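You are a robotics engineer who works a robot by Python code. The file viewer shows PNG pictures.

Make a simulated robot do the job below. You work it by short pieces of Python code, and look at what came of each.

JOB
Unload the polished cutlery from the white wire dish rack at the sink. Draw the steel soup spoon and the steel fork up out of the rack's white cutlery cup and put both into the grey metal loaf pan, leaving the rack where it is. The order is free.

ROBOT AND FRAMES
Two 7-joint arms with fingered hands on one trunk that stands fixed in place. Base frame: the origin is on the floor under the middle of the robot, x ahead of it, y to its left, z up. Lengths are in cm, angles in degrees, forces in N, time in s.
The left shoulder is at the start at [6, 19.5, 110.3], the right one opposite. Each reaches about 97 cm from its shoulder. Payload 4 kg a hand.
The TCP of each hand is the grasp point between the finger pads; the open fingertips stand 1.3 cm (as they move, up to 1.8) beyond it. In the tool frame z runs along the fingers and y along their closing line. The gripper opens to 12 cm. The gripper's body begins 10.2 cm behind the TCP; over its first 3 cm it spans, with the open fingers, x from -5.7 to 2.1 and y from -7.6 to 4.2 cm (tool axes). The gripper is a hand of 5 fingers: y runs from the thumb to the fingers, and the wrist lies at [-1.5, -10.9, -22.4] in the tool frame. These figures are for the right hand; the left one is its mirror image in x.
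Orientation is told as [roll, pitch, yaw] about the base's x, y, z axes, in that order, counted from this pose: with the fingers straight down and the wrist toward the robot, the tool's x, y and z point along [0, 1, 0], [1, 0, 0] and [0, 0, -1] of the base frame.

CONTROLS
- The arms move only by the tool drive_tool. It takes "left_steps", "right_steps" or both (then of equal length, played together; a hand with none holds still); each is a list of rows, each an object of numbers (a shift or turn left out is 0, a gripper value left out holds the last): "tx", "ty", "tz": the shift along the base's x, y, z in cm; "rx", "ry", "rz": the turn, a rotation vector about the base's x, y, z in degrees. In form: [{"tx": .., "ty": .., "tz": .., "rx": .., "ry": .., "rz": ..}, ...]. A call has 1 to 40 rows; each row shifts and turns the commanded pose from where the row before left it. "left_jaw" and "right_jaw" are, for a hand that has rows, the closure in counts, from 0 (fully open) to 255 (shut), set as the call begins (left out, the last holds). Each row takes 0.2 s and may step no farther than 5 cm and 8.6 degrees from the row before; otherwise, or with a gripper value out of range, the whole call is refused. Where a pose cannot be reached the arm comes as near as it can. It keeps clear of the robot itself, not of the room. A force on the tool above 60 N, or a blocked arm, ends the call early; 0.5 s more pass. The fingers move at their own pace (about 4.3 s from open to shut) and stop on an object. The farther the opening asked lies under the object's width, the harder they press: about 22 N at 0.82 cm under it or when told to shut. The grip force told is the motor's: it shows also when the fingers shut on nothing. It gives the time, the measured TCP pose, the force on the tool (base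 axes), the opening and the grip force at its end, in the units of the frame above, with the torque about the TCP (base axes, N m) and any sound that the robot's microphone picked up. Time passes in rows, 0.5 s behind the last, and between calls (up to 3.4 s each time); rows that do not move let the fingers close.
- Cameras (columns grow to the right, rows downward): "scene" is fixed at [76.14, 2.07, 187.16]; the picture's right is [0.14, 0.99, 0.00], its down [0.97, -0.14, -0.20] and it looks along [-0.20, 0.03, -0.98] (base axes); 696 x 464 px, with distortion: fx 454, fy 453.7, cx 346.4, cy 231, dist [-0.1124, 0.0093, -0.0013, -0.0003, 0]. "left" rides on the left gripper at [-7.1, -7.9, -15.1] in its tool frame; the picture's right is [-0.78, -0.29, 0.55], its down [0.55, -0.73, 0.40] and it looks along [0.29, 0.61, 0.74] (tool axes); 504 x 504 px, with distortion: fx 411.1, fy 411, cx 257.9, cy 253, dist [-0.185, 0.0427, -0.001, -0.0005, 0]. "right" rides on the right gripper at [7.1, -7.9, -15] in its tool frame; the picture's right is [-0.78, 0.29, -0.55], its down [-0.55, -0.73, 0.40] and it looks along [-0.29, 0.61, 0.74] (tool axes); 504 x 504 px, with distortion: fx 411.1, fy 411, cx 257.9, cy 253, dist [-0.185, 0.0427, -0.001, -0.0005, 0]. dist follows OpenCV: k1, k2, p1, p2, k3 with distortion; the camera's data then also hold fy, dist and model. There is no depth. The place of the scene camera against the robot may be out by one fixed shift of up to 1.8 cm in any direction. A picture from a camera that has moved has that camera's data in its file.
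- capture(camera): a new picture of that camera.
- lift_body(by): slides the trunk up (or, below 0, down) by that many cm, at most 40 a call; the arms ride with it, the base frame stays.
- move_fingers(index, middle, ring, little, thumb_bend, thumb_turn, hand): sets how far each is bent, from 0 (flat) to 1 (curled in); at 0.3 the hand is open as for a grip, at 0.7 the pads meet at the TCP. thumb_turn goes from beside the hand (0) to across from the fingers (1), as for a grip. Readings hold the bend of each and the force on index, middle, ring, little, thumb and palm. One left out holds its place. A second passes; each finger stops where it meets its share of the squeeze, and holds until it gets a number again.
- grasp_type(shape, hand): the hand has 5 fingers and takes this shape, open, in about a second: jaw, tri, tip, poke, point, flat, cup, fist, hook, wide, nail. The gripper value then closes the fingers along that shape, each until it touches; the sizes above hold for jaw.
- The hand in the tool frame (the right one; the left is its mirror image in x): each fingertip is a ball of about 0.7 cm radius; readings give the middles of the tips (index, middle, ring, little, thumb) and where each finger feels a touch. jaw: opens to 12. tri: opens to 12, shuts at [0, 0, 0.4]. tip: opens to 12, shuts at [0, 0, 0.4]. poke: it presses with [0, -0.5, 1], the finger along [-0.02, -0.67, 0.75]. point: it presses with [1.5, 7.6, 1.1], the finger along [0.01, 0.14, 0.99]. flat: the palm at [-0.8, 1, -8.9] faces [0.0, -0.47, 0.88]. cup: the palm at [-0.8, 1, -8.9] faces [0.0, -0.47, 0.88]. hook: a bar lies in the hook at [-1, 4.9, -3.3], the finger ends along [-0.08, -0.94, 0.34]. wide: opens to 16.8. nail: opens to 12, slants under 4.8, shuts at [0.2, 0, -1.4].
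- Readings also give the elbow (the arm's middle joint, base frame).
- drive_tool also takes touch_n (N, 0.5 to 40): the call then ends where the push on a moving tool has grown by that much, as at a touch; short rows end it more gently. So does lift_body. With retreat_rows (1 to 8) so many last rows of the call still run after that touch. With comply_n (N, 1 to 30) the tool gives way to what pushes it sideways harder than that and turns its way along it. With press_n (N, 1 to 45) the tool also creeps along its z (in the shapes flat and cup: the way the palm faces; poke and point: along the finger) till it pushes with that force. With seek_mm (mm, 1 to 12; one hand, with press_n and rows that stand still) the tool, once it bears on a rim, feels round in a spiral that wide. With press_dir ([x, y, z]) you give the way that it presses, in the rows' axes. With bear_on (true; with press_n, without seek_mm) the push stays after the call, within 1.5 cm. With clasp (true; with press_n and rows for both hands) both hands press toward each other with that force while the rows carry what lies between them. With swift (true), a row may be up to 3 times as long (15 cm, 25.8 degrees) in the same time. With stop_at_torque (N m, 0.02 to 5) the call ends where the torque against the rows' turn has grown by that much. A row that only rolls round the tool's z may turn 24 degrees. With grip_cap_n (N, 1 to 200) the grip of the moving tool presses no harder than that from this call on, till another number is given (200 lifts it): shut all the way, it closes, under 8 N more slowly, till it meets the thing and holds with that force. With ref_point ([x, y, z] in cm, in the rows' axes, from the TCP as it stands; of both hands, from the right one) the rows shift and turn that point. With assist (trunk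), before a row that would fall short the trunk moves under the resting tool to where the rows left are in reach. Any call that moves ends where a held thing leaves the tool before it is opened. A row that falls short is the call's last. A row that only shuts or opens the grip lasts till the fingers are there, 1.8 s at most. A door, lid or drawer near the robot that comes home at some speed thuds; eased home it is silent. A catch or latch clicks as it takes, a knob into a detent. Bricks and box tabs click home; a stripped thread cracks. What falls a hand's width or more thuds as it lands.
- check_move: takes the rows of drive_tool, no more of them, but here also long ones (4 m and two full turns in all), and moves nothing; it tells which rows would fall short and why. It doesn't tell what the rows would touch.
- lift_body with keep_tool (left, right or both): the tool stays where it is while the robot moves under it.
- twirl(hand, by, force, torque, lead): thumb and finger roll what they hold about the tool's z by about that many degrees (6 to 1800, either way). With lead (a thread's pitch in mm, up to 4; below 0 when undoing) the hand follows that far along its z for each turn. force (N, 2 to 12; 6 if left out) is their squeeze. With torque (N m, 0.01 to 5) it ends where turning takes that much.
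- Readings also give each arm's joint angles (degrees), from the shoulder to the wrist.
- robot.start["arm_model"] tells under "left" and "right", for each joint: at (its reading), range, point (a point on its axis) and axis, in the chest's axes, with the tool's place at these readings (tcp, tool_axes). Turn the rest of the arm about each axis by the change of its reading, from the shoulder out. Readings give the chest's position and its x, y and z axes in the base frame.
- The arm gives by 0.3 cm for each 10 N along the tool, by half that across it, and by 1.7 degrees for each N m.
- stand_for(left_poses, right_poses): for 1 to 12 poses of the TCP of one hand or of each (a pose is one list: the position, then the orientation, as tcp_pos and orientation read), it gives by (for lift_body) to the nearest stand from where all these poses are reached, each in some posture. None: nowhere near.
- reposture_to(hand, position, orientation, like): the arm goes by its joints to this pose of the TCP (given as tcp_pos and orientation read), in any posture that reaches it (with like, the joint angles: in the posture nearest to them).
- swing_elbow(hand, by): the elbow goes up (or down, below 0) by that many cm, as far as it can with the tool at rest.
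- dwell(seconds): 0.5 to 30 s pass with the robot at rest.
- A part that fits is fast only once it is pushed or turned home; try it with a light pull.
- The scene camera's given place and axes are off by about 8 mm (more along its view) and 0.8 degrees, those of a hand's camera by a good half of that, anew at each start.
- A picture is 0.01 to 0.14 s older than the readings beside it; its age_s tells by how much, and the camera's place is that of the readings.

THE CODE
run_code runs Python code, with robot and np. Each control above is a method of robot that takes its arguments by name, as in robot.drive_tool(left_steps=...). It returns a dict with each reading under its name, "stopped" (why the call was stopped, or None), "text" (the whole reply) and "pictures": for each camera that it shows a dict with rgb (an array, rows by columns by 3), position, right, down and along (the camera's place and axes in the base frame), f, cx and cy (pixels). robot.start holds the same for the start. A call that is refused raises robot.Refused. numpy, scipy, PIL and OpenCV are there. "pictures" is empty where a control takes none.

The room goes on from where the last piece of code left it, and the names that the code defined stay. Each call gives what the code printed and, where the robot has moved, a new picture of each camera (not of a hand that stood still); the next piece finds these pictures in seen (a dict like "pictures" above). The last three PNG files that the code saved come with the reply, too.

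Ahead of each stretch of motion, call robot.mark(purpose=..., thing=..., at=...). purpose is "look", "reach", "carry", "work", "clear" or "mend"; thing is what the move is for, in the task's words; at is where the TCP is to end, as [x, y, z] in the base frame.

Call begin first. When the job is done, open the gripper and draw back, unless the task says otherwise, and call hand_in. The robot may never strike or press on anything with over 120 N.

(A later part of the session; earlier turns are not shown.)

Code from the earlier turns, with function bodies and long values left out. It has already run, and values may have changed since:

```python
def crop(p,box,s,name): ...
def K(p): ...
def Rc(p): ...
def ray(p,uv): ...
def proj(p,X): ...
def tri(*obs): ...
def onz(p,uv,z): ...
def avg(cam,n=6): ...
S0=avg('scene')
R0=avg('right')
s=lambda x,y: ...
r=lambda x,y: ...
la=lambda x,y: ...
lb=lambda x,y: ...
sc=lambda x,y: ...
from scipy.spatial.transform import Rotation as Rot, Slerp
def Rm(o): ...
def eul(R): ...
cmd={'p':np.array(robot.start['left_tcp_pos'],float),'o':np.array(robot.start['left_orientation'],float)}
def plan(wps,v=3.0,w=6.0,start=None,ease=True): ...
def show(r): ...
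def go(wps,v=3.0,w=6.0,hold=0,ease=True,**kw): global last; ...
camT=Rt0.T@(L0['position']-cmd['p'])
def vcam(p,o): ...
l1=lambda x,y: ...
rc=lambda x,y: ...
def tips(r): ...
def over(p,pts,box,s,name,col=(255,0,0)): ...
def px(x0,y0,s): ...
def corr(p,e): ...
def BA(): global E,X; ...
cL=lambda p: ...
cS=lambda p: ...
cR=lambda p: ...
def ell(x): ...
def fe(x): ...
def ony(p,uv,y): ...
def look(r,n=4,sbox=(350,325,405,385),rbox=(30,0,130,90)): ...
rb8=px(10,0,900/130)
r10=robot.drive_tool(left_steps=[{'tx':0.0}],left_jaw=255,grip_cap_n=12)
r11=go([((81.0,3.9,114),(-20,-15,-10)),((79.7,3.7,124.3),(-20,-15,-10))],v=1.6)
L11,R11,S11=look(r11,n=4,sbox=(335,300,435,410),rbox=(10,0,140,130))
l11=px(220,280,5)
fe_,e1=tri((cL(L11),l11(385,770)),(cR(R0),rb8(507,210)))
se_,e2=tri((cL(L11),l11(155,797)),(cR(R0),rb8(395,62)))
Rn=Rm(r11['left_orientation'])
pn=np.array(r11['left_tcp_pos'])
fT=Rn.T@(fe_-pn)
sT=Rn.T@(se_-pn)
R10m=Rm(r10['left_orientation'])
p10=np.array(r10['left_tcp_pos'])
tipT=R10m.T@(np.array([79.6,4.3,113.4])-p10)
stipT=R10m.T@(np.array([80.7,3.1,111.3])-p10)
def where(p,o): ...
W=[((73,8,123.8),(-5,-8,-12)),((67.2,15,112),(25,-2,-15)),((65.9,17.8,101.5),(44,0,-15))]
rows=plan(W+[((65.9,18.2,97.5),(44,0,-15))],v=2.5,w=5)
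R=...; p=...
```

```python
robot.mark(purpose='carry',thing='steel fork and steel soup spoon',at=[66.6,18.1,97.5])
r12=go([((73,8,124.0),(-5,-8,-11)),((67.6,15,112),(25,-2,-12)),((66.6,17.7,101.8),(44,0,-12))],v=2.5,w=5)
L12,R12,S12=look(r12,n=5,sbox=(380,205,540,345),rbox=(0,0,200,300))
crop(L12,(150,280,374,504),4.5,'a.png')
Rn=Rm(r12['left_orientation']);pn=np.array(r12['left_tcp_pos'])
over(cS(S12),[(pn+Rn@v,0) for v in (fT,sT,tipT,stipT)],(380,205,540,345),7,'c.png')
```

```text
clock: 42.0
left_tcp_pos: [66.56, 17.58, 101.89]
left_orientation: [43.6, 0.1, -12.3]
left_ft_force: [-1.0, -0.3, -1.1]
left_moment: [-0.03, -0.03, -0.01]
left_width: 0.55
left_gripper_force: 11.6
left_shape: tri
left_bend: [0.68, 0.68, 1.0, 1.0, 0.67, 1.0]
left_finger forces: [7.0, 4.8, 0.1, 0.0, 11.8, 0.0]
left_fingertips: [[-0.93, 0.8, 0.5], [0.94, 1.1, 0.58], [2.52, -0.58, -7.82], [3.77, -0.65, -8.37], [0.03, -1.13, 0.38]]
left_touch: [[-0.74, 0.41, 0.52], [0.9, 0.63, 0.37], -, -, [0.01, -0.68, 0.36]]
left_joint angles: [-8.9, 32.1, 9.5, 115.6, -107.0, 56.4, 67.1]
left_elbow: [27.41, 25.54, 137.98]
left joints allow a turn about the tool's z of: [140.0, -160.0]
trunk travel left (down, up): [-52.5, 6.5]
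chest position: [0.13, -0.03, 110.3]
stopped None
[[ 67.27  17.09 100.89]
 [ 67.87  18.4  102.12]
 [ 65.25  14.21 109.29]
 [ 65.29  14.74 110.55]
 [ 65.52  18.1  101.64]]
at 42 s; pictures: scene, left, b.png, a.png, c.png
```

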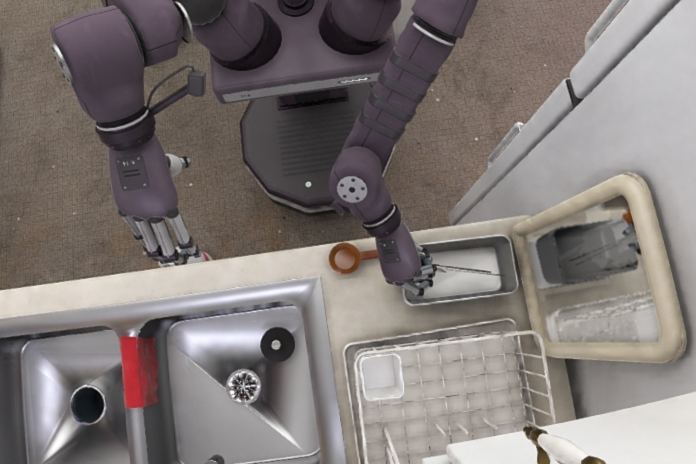

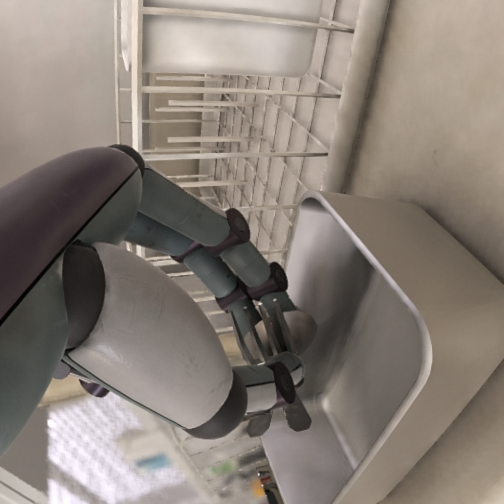

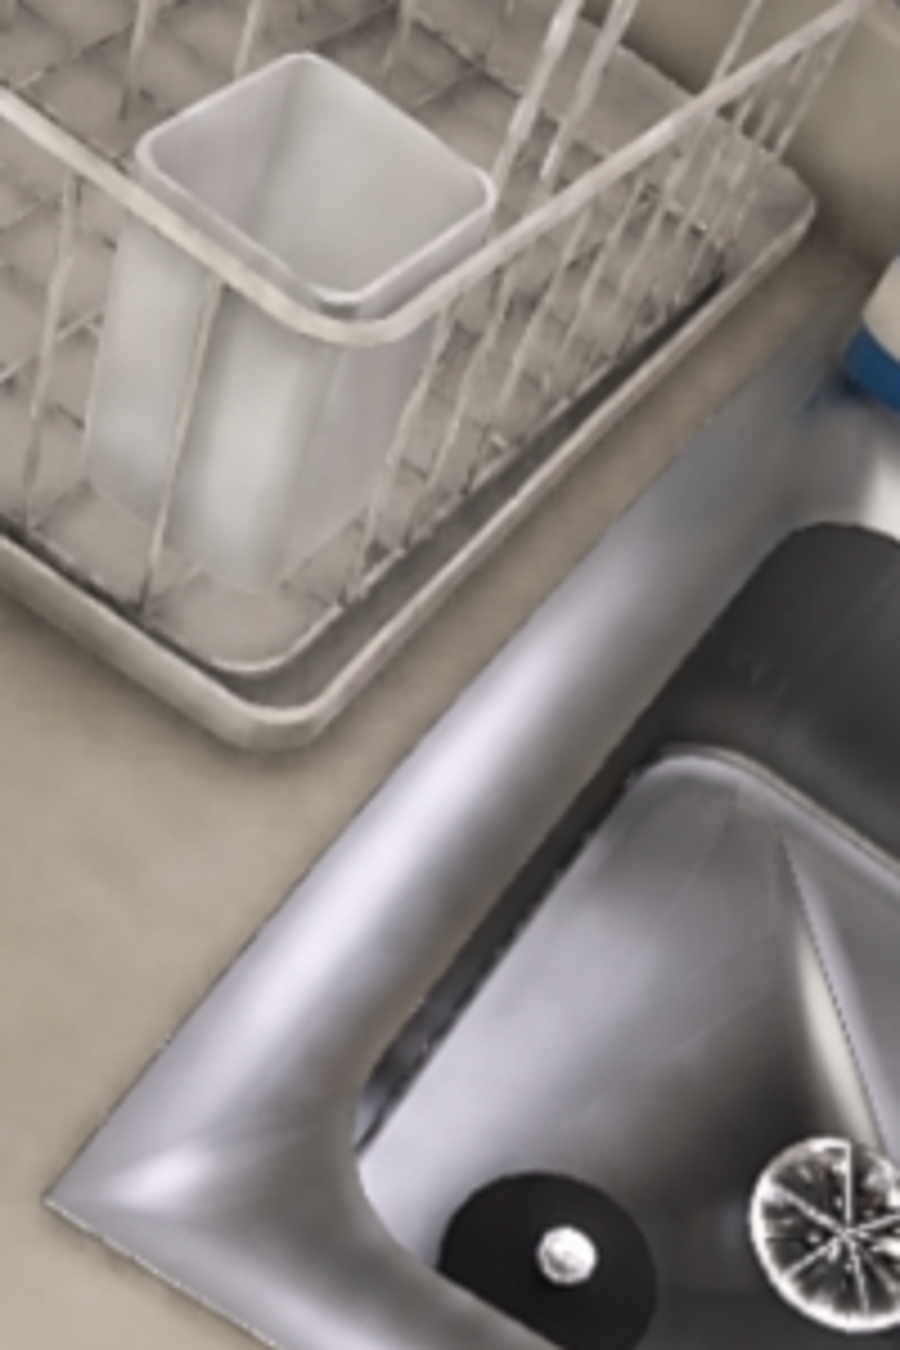

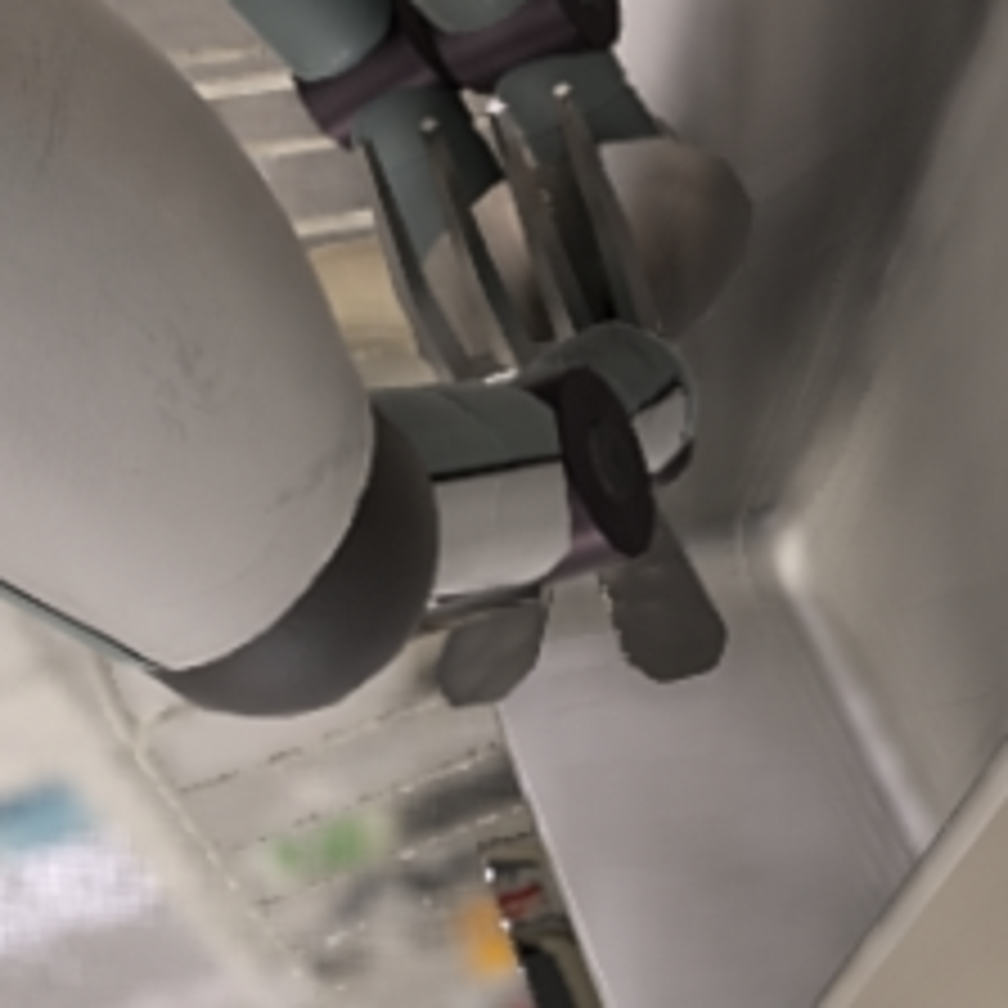

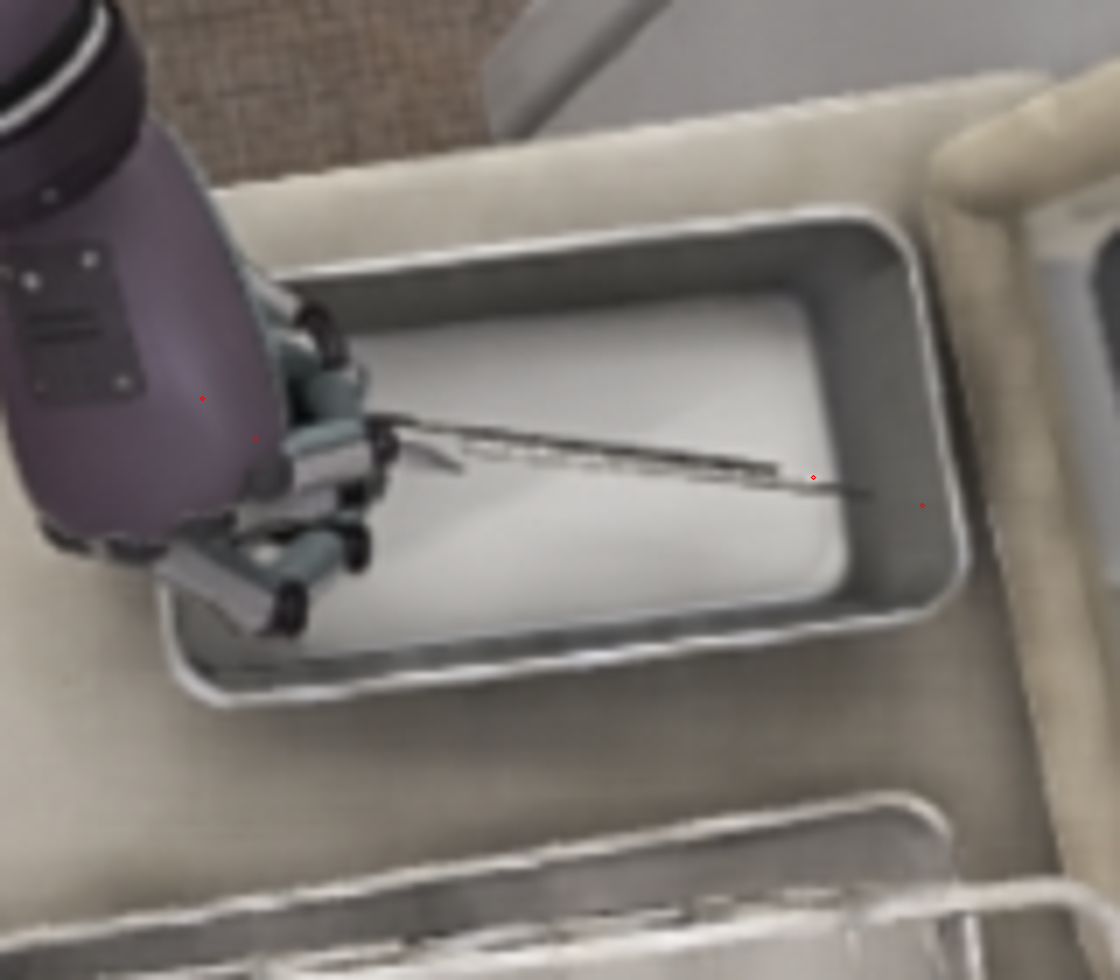

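```python
l12=px(150,280,4.5); s12=px(380,205,7)
f2,e1=tri((cL(L12),l12(690,677)),(cS(S12),s12(778,470)));s2,e2=tri((cL(L12),l12(473,706)),(cS(S12),s12(875,495)))
print(f2,e1,s2,e2, pn+Rn@fT,pn+Rn@sT)
print('pan FR',tri((cL(L12),(311,195)),(cS(S0),sc(160,587))),'NR',tri((cL(L12),(428,355)),(cS(S0),sc(110,200))),'FLb',tri((cL(L12),l12(780,545)),(cS(S0),sc(803,483))))
```

```text
[68.95 31.29 96.42] [0.16, 0.16] [70.23 32.82 99.6 ] [0.19, 0.19] [69.48351789 32.08483927 96.66276545] [70.90305035 33.94736425 99.67721868]
pan FR (array([72.68, 13.63, 97.97]), [0.25, 0.25]) NR (array([61.82, 13.92, 98.59]), [0.28, 0.28]) FLb (array([72.38, 33.74, 92.41]), [0.22, 0.22])
at 42 s; pictures: none, as the robot has not moved
```

```python
robot.mark(purpose='carry',thing='steel fork and steel soup spoon',at=[66.9,19.3,97.2])
r13=go([((66.85,19.1,99.8),(44,0,-12)),((66.9,19.3,97.0),(44,0,-12))],v=0.5,touch_n=1.3)
L13,R13,S13=look(r13,n=4,sbox=(380,205,540,345),rbox=(0,0,200,200))
crop(L13,(150,240,414,504),3.8,'a.png')
```

```text
clock: 45.4
left_tcp_pos: [66.93, 19.24, 97.04]
left_orientation: [43.6, 0.2, -12.5]
left_ft_force: [-0.4, -0.7, 0.7]
left_moment: [-0.01, 0.0, -0.01]
left_width: 0.55
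left_gripper_force: 12.2
left_shape: tri
left_bend: [0.68, 0.68, 1.0, 1.0, 0.67, 1.0]
left_finger forces: [7.1, 4.7, 0.0, 0.0, 12.0, 0.0]
left_fingertips: [[-0.93, 0.8, 0.5], [0.91, 1.02, 0.37], [2.52, -0.58, -7.82], [3.77, -0.65, -8.37], [0.03, -1.13, 0.38]]
left_touch: [[-0.85, 0.38, 0.47], [0.92, 0.46, 0.41], -, -, [-0.06, -0.69, 0.42]]
left_joint angles: [-6.1, 36.1, 7.1, 116.5, -114.7, 55.0, 73.6]
left_elbow: [29.42, 25.72, 135.95]
left joints allow a turn about the tool's z of: [200.0, -160.0]
trunk travel left (down, up): [-52.5, 6.5]
chest position: [0.14, -0.03, 110.3]
stopped None
[[ 67.64  18.75  96.03]
 [ 68.12  19.91  97.4 ]
 [ 65.62  15.88 104.44]
 [ 65.67  16.4  105.7 ]
 [ 65.89  19.76  96.79]]
at 45 s; pictures: scene, left, b.png, c.png, a.png
```

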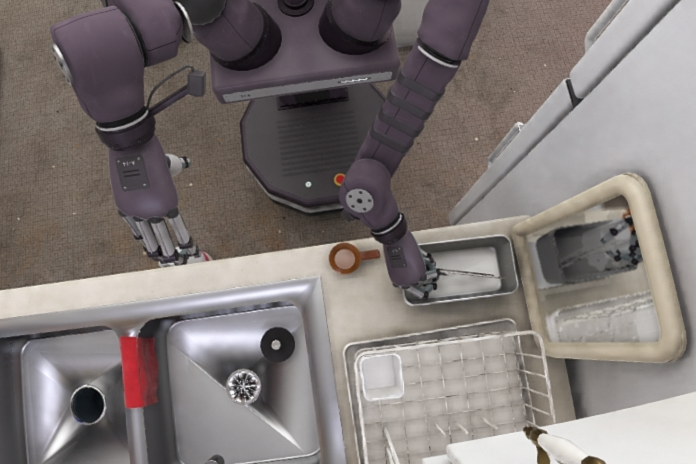

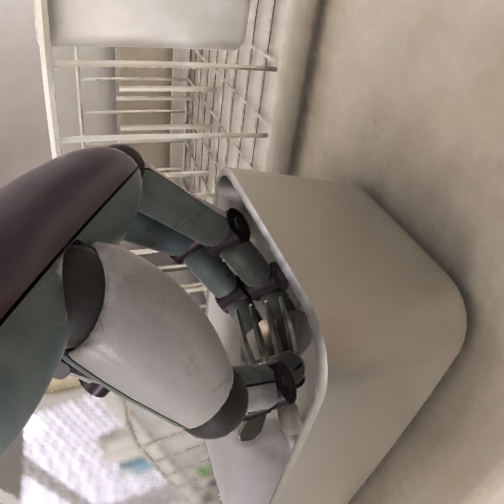

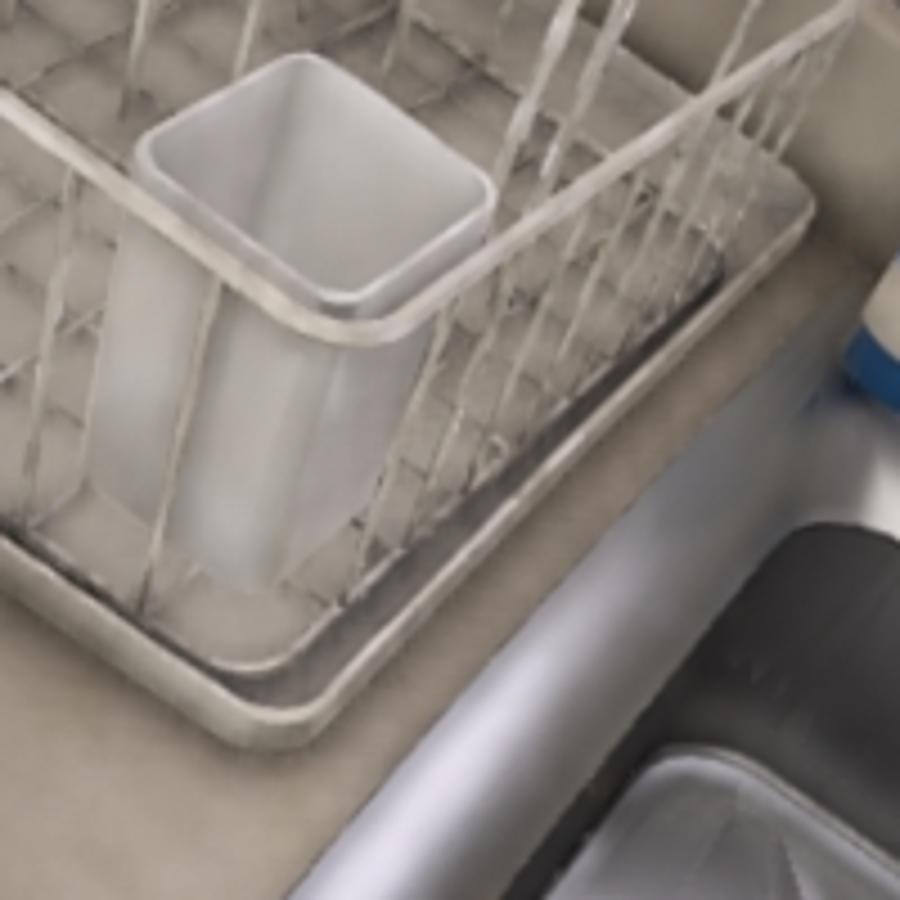

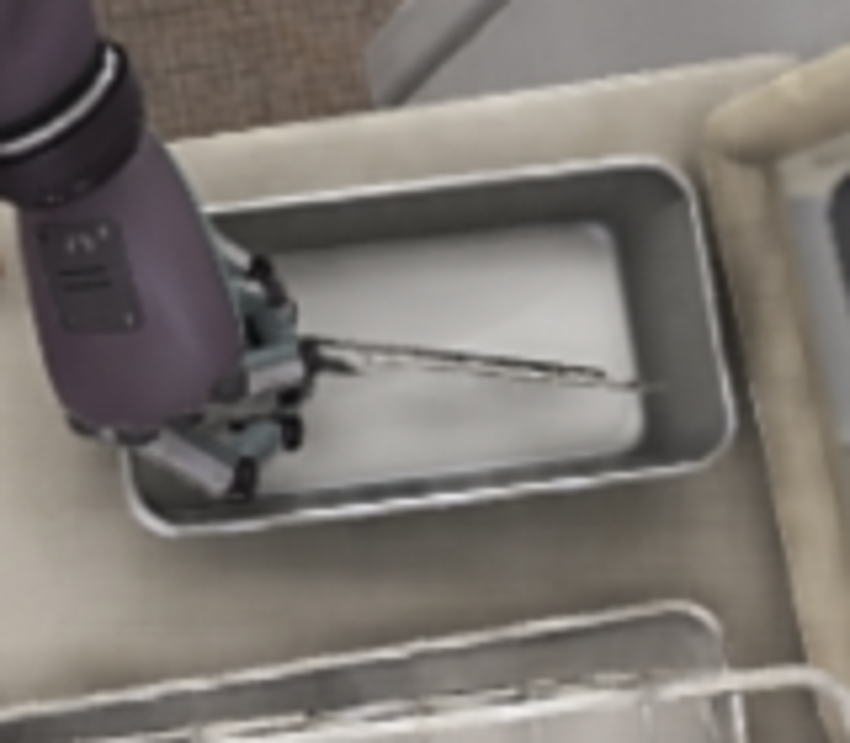

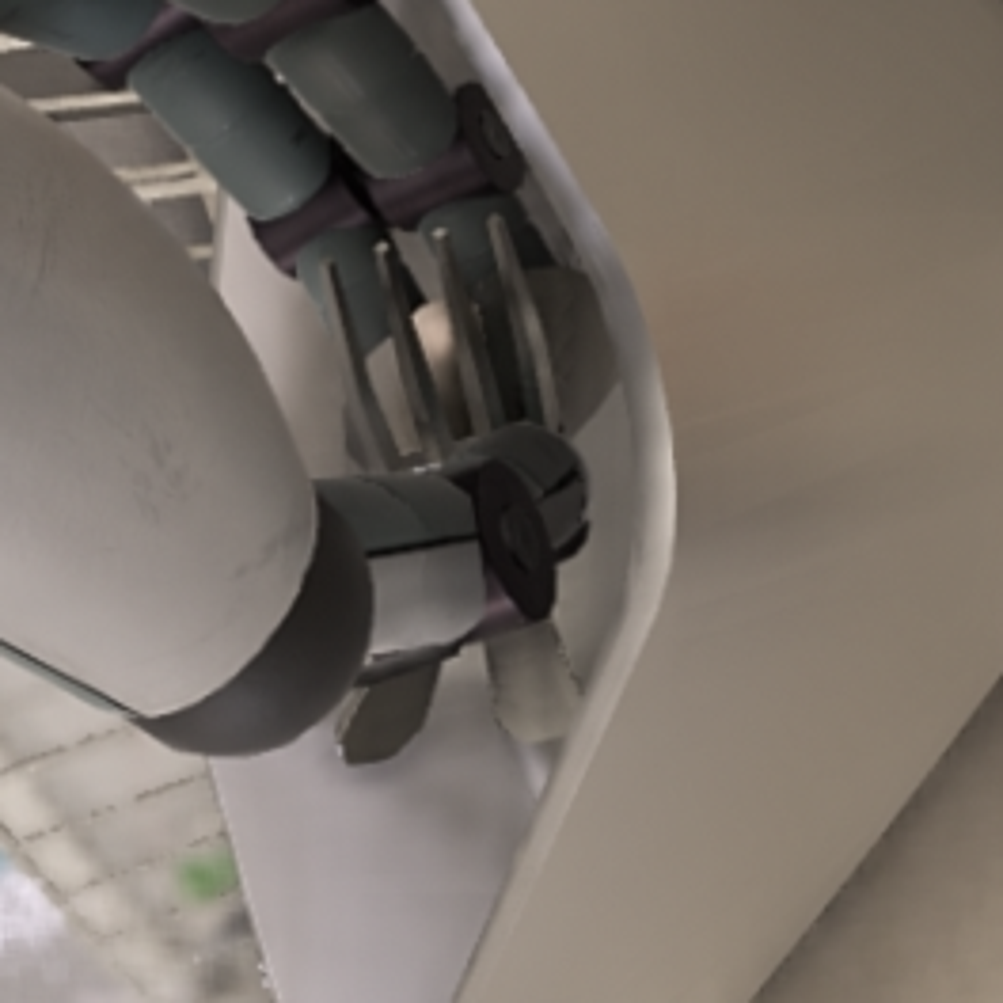

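```python
robot.mark(purpose='clear',thing='steel fork and steel soup spoon',at=[62,17,116])
r14=robot.drive_tool(left_steps=[{'tx':0.0}],left_jaw=205); show(r14)
L14,R14,S14=look(r14,n=4,sbox=(380,205,540,345),rbox=(0,0,200,200))
crop(L14,(150,240,414,504),3.8,'a.png')
A=np.dstack([S0['rgb'].mean(2),S14['rgb'].mean(2),S14['rgb'].mean(2)]).astype(np.uint8)
crop(A,(320,220,580,464),4,'b.png')
```

```text
clock: 46.7
left_tcp_pos: [66.93, 19.25, 97.06]
left_orientation: [43.6, 0.2, -12.4]
left_ft_force: [0.2, 0.0, 0.0]
left_mean force: [-0.06, -0.18, 0.0]
left_moment: [-0.03, -0.04, 0.02]
left_width: 2.31
left_gripper_force: 0.0
left_shape: tri
left_bend: [0.62, 0.62, 0.95, 0.96, 0.62, 1.0]
left_finger forces: [0.1, 0.1, 0.1, 0.1, 0.0, 0.1]
left_fingertips: [[-0.81, 1.89, 0.52], [0.91, 1.9, 0.58], [2.48, -1.05, -6.68], [3.73, -0.95, -7.45], [0.11, -2.01, 0.46]]
left_joint angles: [-6.1, 36.0, 7.1, 116.5, -114.6, 54.9, 73.6]
left_elbow: [29.42, 25.72, 135.95]
left joints allow a turn about the tool's z of: [200.0, -160.0]
trunk travel left (down, up): [-52.5, 6.5]
chest position: [0.14, -0.03, 110.3]
stopped None
[[ 68.72  18.62  96.12]
 [ 69.01  19.88  97.26]
 [ 65.32  16.73 103.61]
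 [ 65.51  17.07 105.03]
 [ 65.05  20.07  96.81]]
at 47 s; pictures: scene, left, c.png, a.png, b.png
```

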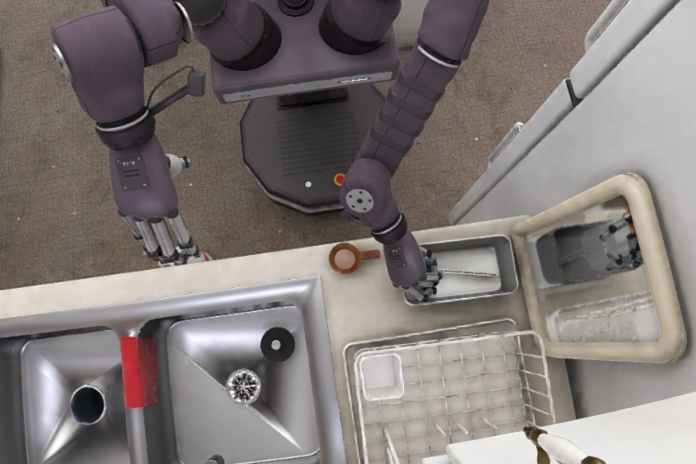

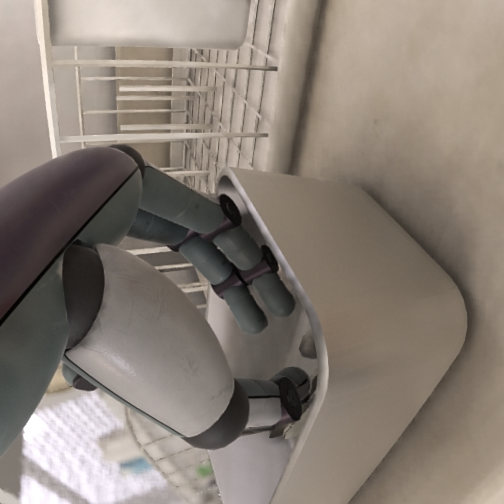

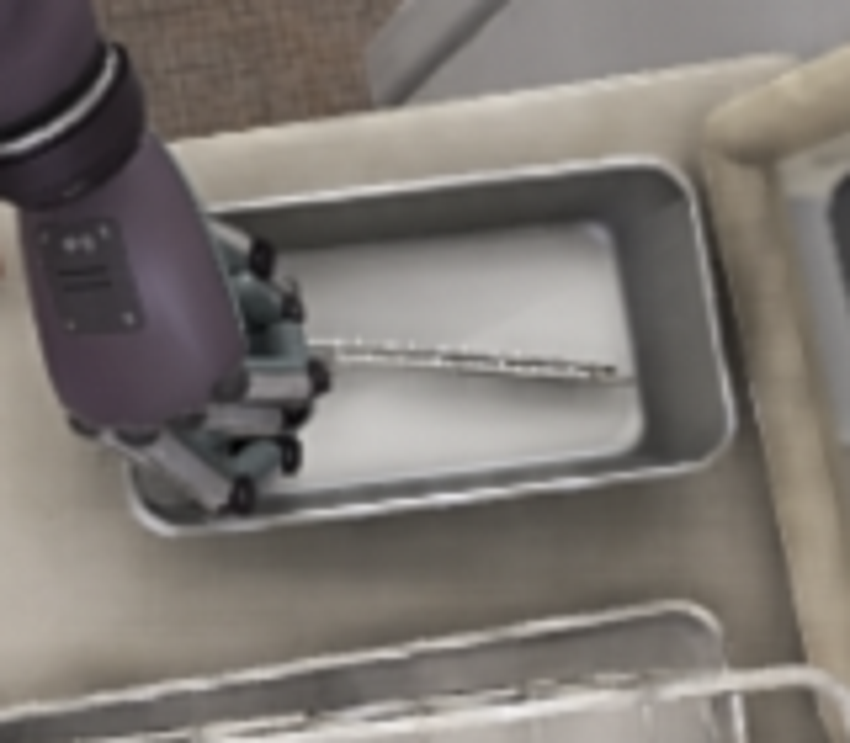

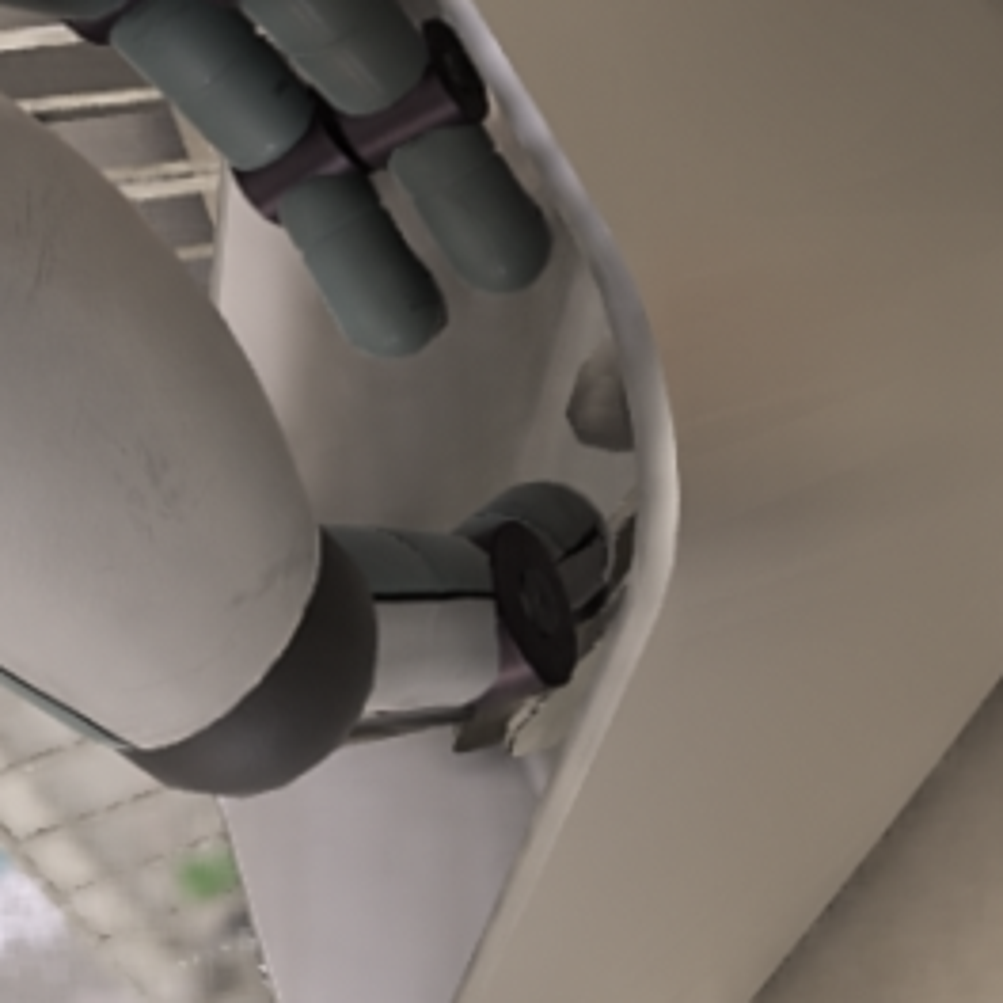

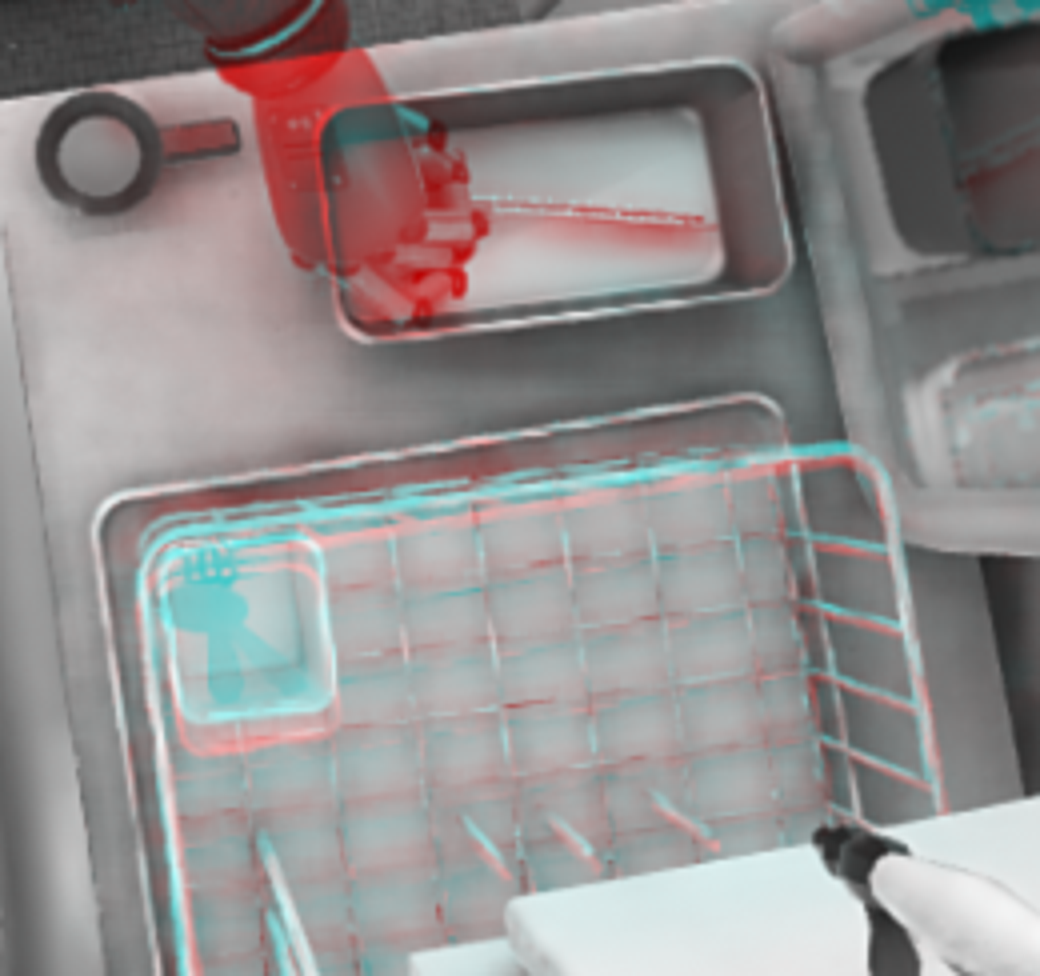

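```python
rq=px(0,0,4.5)
def line_plane(p,a,b):
    o_,d1=ray(p,a);_,d2=ray(p,b);n=np.cross(d1,d2);return n/np.linalg.norm(n),o_
def hit(p,uv,pl):
    o_,d=ray(p,uv);n,q=pl;return (o_+d*((q-o_)@n)/(d@n)).round(2)
plR=line_plane(cR(R0),rq(0,98),rq(300,315))
for uv in [(43,10),(47,60),(54,140)]: print('rim now',hit(cL(L14),uv,plR))
plR0=line_plane(cR(R0),r(0,165),r(520,530))
for y in (6,10):
  for z in (106.7,107.2):
    print(y,z,[round(q[0]-((y-q[1])*n[1]+(z-q[2])*n[2])/n[0],2) for n,q in (plR0,plR)])
o_=(10,-28,-5);print((np.array(r14['left_fingertips'])@Rm(o_).T).round(2))
rows=plan([((66.9,18,104),(38,-2,-12)),((72.5,10,107),(18,-20,-7)),((76.5,6,106),o_),((78.7,6,106),o_)],v=2.5,w=5)
print(robot.check_move(left_steps=rows)['text'])
```

```text
rim now [ 80.5    7.72 106.18]
rim now [ 80.54  10.27 106.18]
rim now [ 80.55  14.82 106.25]
6 106.7 [np.float64(81.1), np.float64(79.96)]
6 107.2 [np.float64(80.59), np.float64(79.47)]
10 106.7 [np.float64(81.08), np.float64(80.03)]
10 107.2 [np.float64(80.57), np.float64(79.54)]
[[ 1.91 -0.88  0.31]
 [ 1.95  0.83  0.53]
 [-4.09  1.65  5.7 ]
 [-4.36  2.77  6.6 ]
 [-1.55  0.32 -1.33]]
every row is in reach
left fingertips at the last pose, as now bent (base frame): [[80.5, 4.9, 106.4], [80.5, 6.7, 106.6], [74.6, 7.5, 111.8], [74.3, 8.7, 112.6], [77.1, 6.1, 104.8]]
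at 47 s; pictures: scene
```

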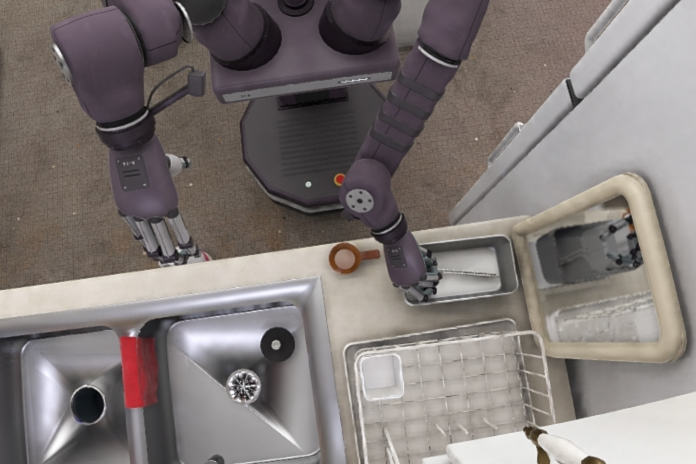

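```python
robot.mark(purpose='mend',thing='white wire dish rack',at=[78.7,6.3,105.6])
r15=go([((66.9,18,104),(38,-2,-12)),((72.5,9.5,106.5),(18,-20,-7)),((76.3,6.3,105.6),o_)],v=2.5,w=5)
r16=go([((78.7,6.3,105.6),o_)],v=0.45,touch_n=6)
S16=avg('scene',5);L16=avg('left',2)
A=np.dstack([S0['rgb'].mean(2),S16['rgb'].mean(2),S16['rgb'].mean(2)]).astype(np.uint8)
crop(A,(320,220,580,464),4,'b.png');crop(S16,(380,205,540,345),6,'c.png')
```

```text
clock: 49.8
left_tcp_pos: [76.1, 6.38, 105.77]
left_orientation: [9.8, -27.8, -5.3]
left_ft_force: [-0.1, 0.6, 0.6]
left_moment: [0.04, -0.01, 0.0]
left_width: 2.31
left_gripper_force: 0.0
left_shape: tri
left_bend: [0.62, 0.62, 0.95, 0.96, 0.62, 1.0]
left_finger forces: [0.0, 0.0, 0.0, 0.0, 0.0, 0.0]
left_fingertips: [[-0.81, 1.89, 0.52], [0.91, 1.9, 0.58], [2.42, -1.05, -6.52], [3.66, -0.97, -7.37], [0.11, -2.01, 0.46]]
left_joint angles: [-0.4, 36.7, 16.7, 105.6, -135.2, 41.0, 112.0]
left_elbow: [29.84, 27.48, 135.42]
left joints allow a turn about the tool's z of: [140.0, -140.0]
trunk travel left (down, up): [-52.5, 6.5]
chest position: [0.16, -0.04, 110.3]
stopped None
clock: 51.8
left_tcp_pos: [78.46, 6.24, 105.71]
left_orientation: [9.9, -28.0, -5.3]
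left_ft_force: [-3.2, -0.7, 2.6]
left_moment: [-0.01, -0.1, 0.01]
left_width: 2.3
left_gripper_force: 0.0
left_shape: tri
left_bend: [0.62, 0.63, 0.95, 0.96, 0.62, 1.0]
left_finger forces: [0.0, 3.5, 0.1, 0.1, 0.1, 0.0]
left_fingertips: [[-0.81, 1.89, 0.52], [0.85, 1.73, 0.54], [2.42, -1.05, -6.52], [3.66, -0.97, -7.37], [0.11, -2.01, 0.46]]
left_touch: [-, [0.82, 2.83, 0.75], -, -, -]
left_joint angles: [-0.9, 39.8, 16.2, 100.3, -134.2, 39.5, 109.6]
left_elbow: [31.18, 26.83, 133.97]
left joints allow a turn about the tool's z of: [120.0, -120.0]
trunk travel left (down, up): [-52.5, 6.5]
chest position: [0.19, -0.03, 110.39]
stopped None
at 52 s; pictures: scene, left, b.png, c.png
```

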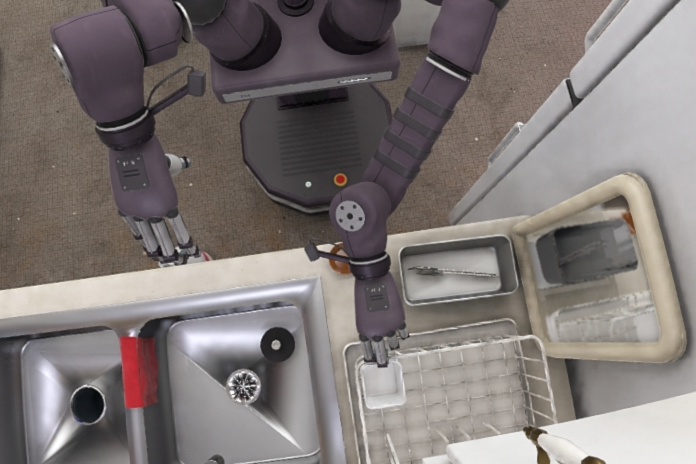

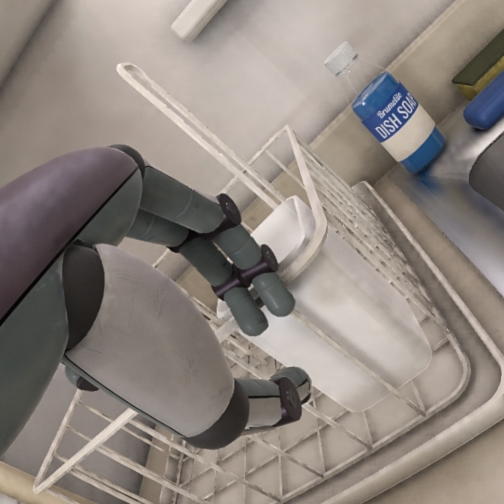

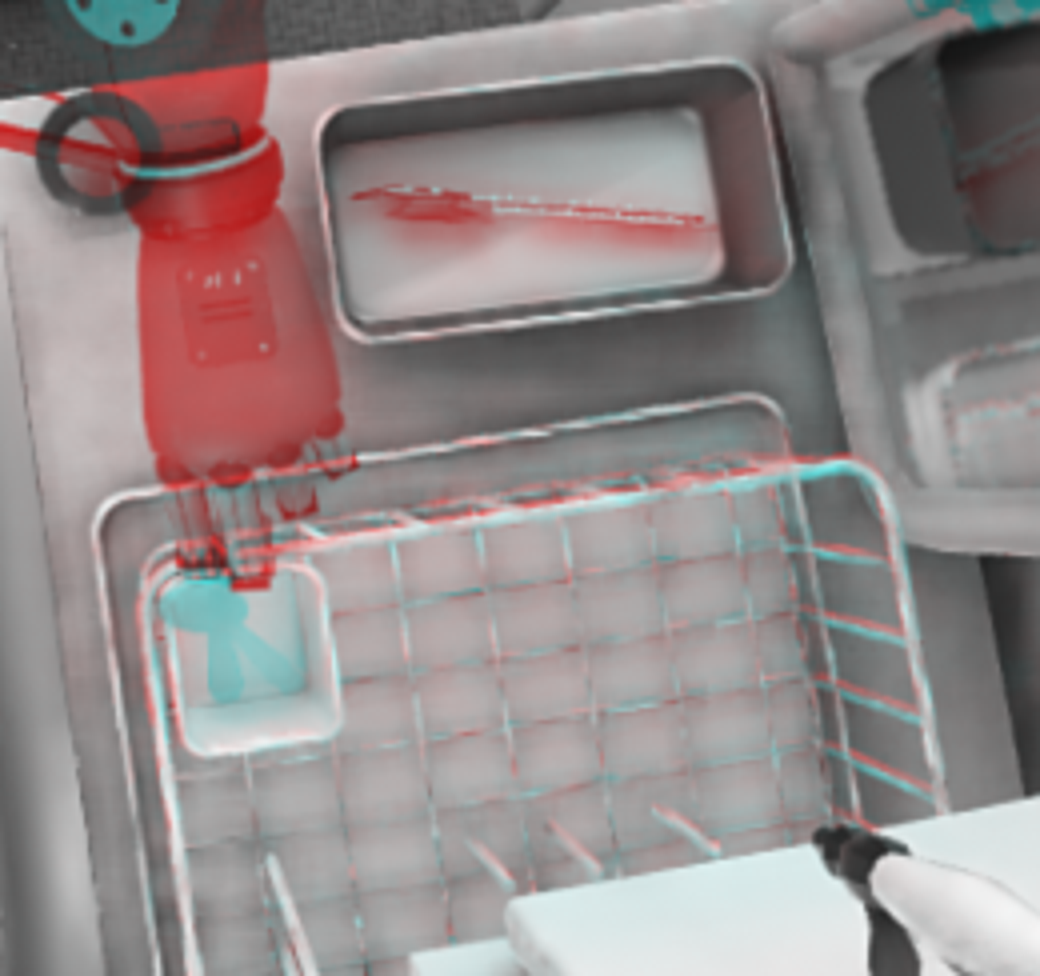

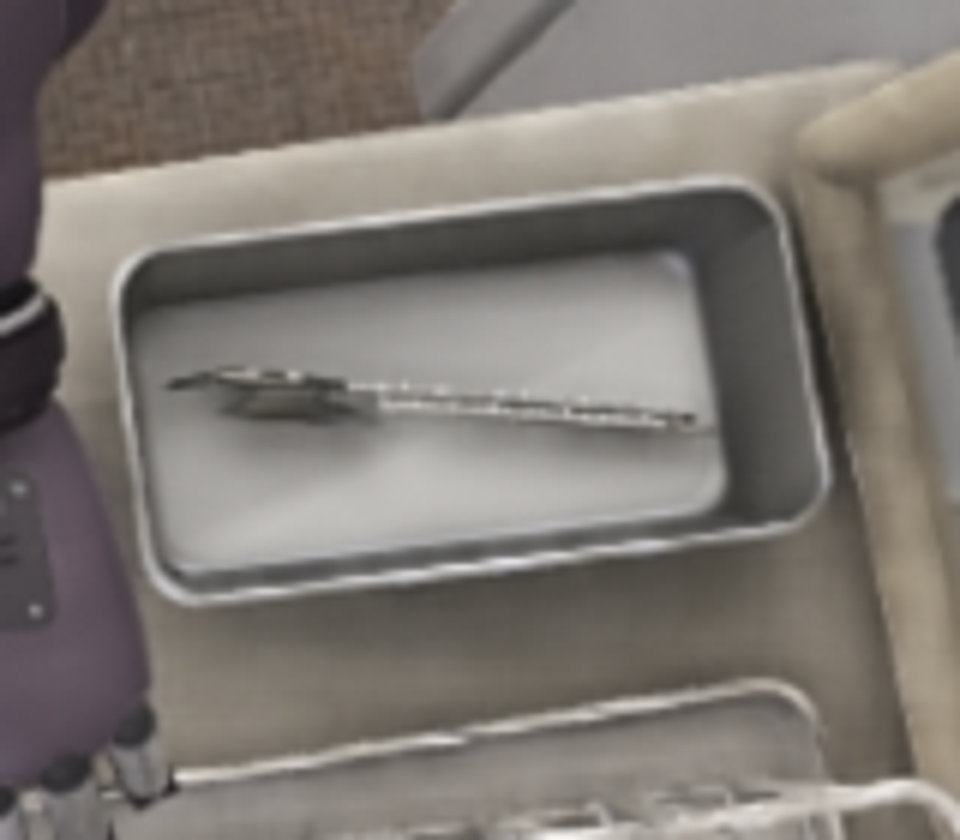

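```python
robot.mark(purpose='clear',thing='white wire dish rack',at=[59,12,120])
go([((73.5,6.8,107.5),(9,-26,-5))],v=2.0)
r17=go([((59,12,120),(0,-5,0))],v=1.8,left_jaw=0)
S17=avg('scene',5);L17=avg('left',3);R17=avg('right',3)
A=np.dstack([S0['rgb'].mean(2),S17['rgb'].mean(2),S17['rgb'].mean(2)]).astype(np.uint8)
crop(A,(0,150,696,464),2,'b.png');crop(S17,(325,205,565,425),4,'c.png');crop(L17,(0,0,504,504),2,'a.png')
```

```text
clock: 53.2
left_tcp_pos: [73.29, 6.69, 107.37]
left_orientation: [8.9, -25.9, -5.6]
left_ft_force: [-0.2, 0.0, 0.0]
left_moment: [-0.02, -0.01, -0.02]
left_width: 2.37
left_gripper_force: 0.1
left_shape: tri
left_bend: [0.62, 0.62, 0.95, 0.96, 0.62, 1.0]
left_finger forces: [0.1, 0.0, 0.1, 0.0, 0.0, 0.0]
left_fingertips: [[-0.81, 1.89, 0.52], [0.94, 1.97, 0.52], [2.42, -1.05, -6.52], [3.66, -0.97, -7.37], [0.11, -2.01, 0.46]]
left_joint angles: [-0.1, 31.4, 17.8, 110.3, -131.0, 39.2, 109.8]
left_elbow: [27.74, 27.85, 137.43]
left joints allow a turn about the tool's z of: [150.0, -150.0]
trunk travel left (down, up): [-52.5, 6.5]
chest position: [0.23, -0.01, 110.39]
stopped None
clock: 56.4
left_tcp_pos: [59.06, 11.96, 119.89]
left_orientation: [-0.3, -4.9, -0.6]
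left_ft_force: [0.3, 0.9, 0.3]
left_moment: [-0.01, -0.01, 0.0]
left_width: 11.35
left_gripper_force: 0.0
left_shape: tri
left_bend: [0.3, 0.3, 0.95, 0.96, 0.2, 0.97]
left_finger forces: [0.1, 0.0, 0.1, 0.0, 0.0, 0.1]
left_fingertips: [[-0.89, 6.7, 0.38], [0.91, 6.76, 0.53], [2.42, -1.05, -6.52], [3.66, -0.97, -7.37], [0.04, -6.68, 0.13]]
left_joint angles: [-2.7, 6.1, 26.1, 110.5, -54.7, 44.1, 53.9]
left_elbow: [13.0, 29.55, 143.39]
left joints allow a turn about the tool's z of: [140.0, -120.0]
trunk travel left (down, up): [-52.5, 6.5]
chest position: [0.17, 0.0, 110.39]
stopped None
at 57 s; pictures: scene, left, b.png, c.png, a.png
```

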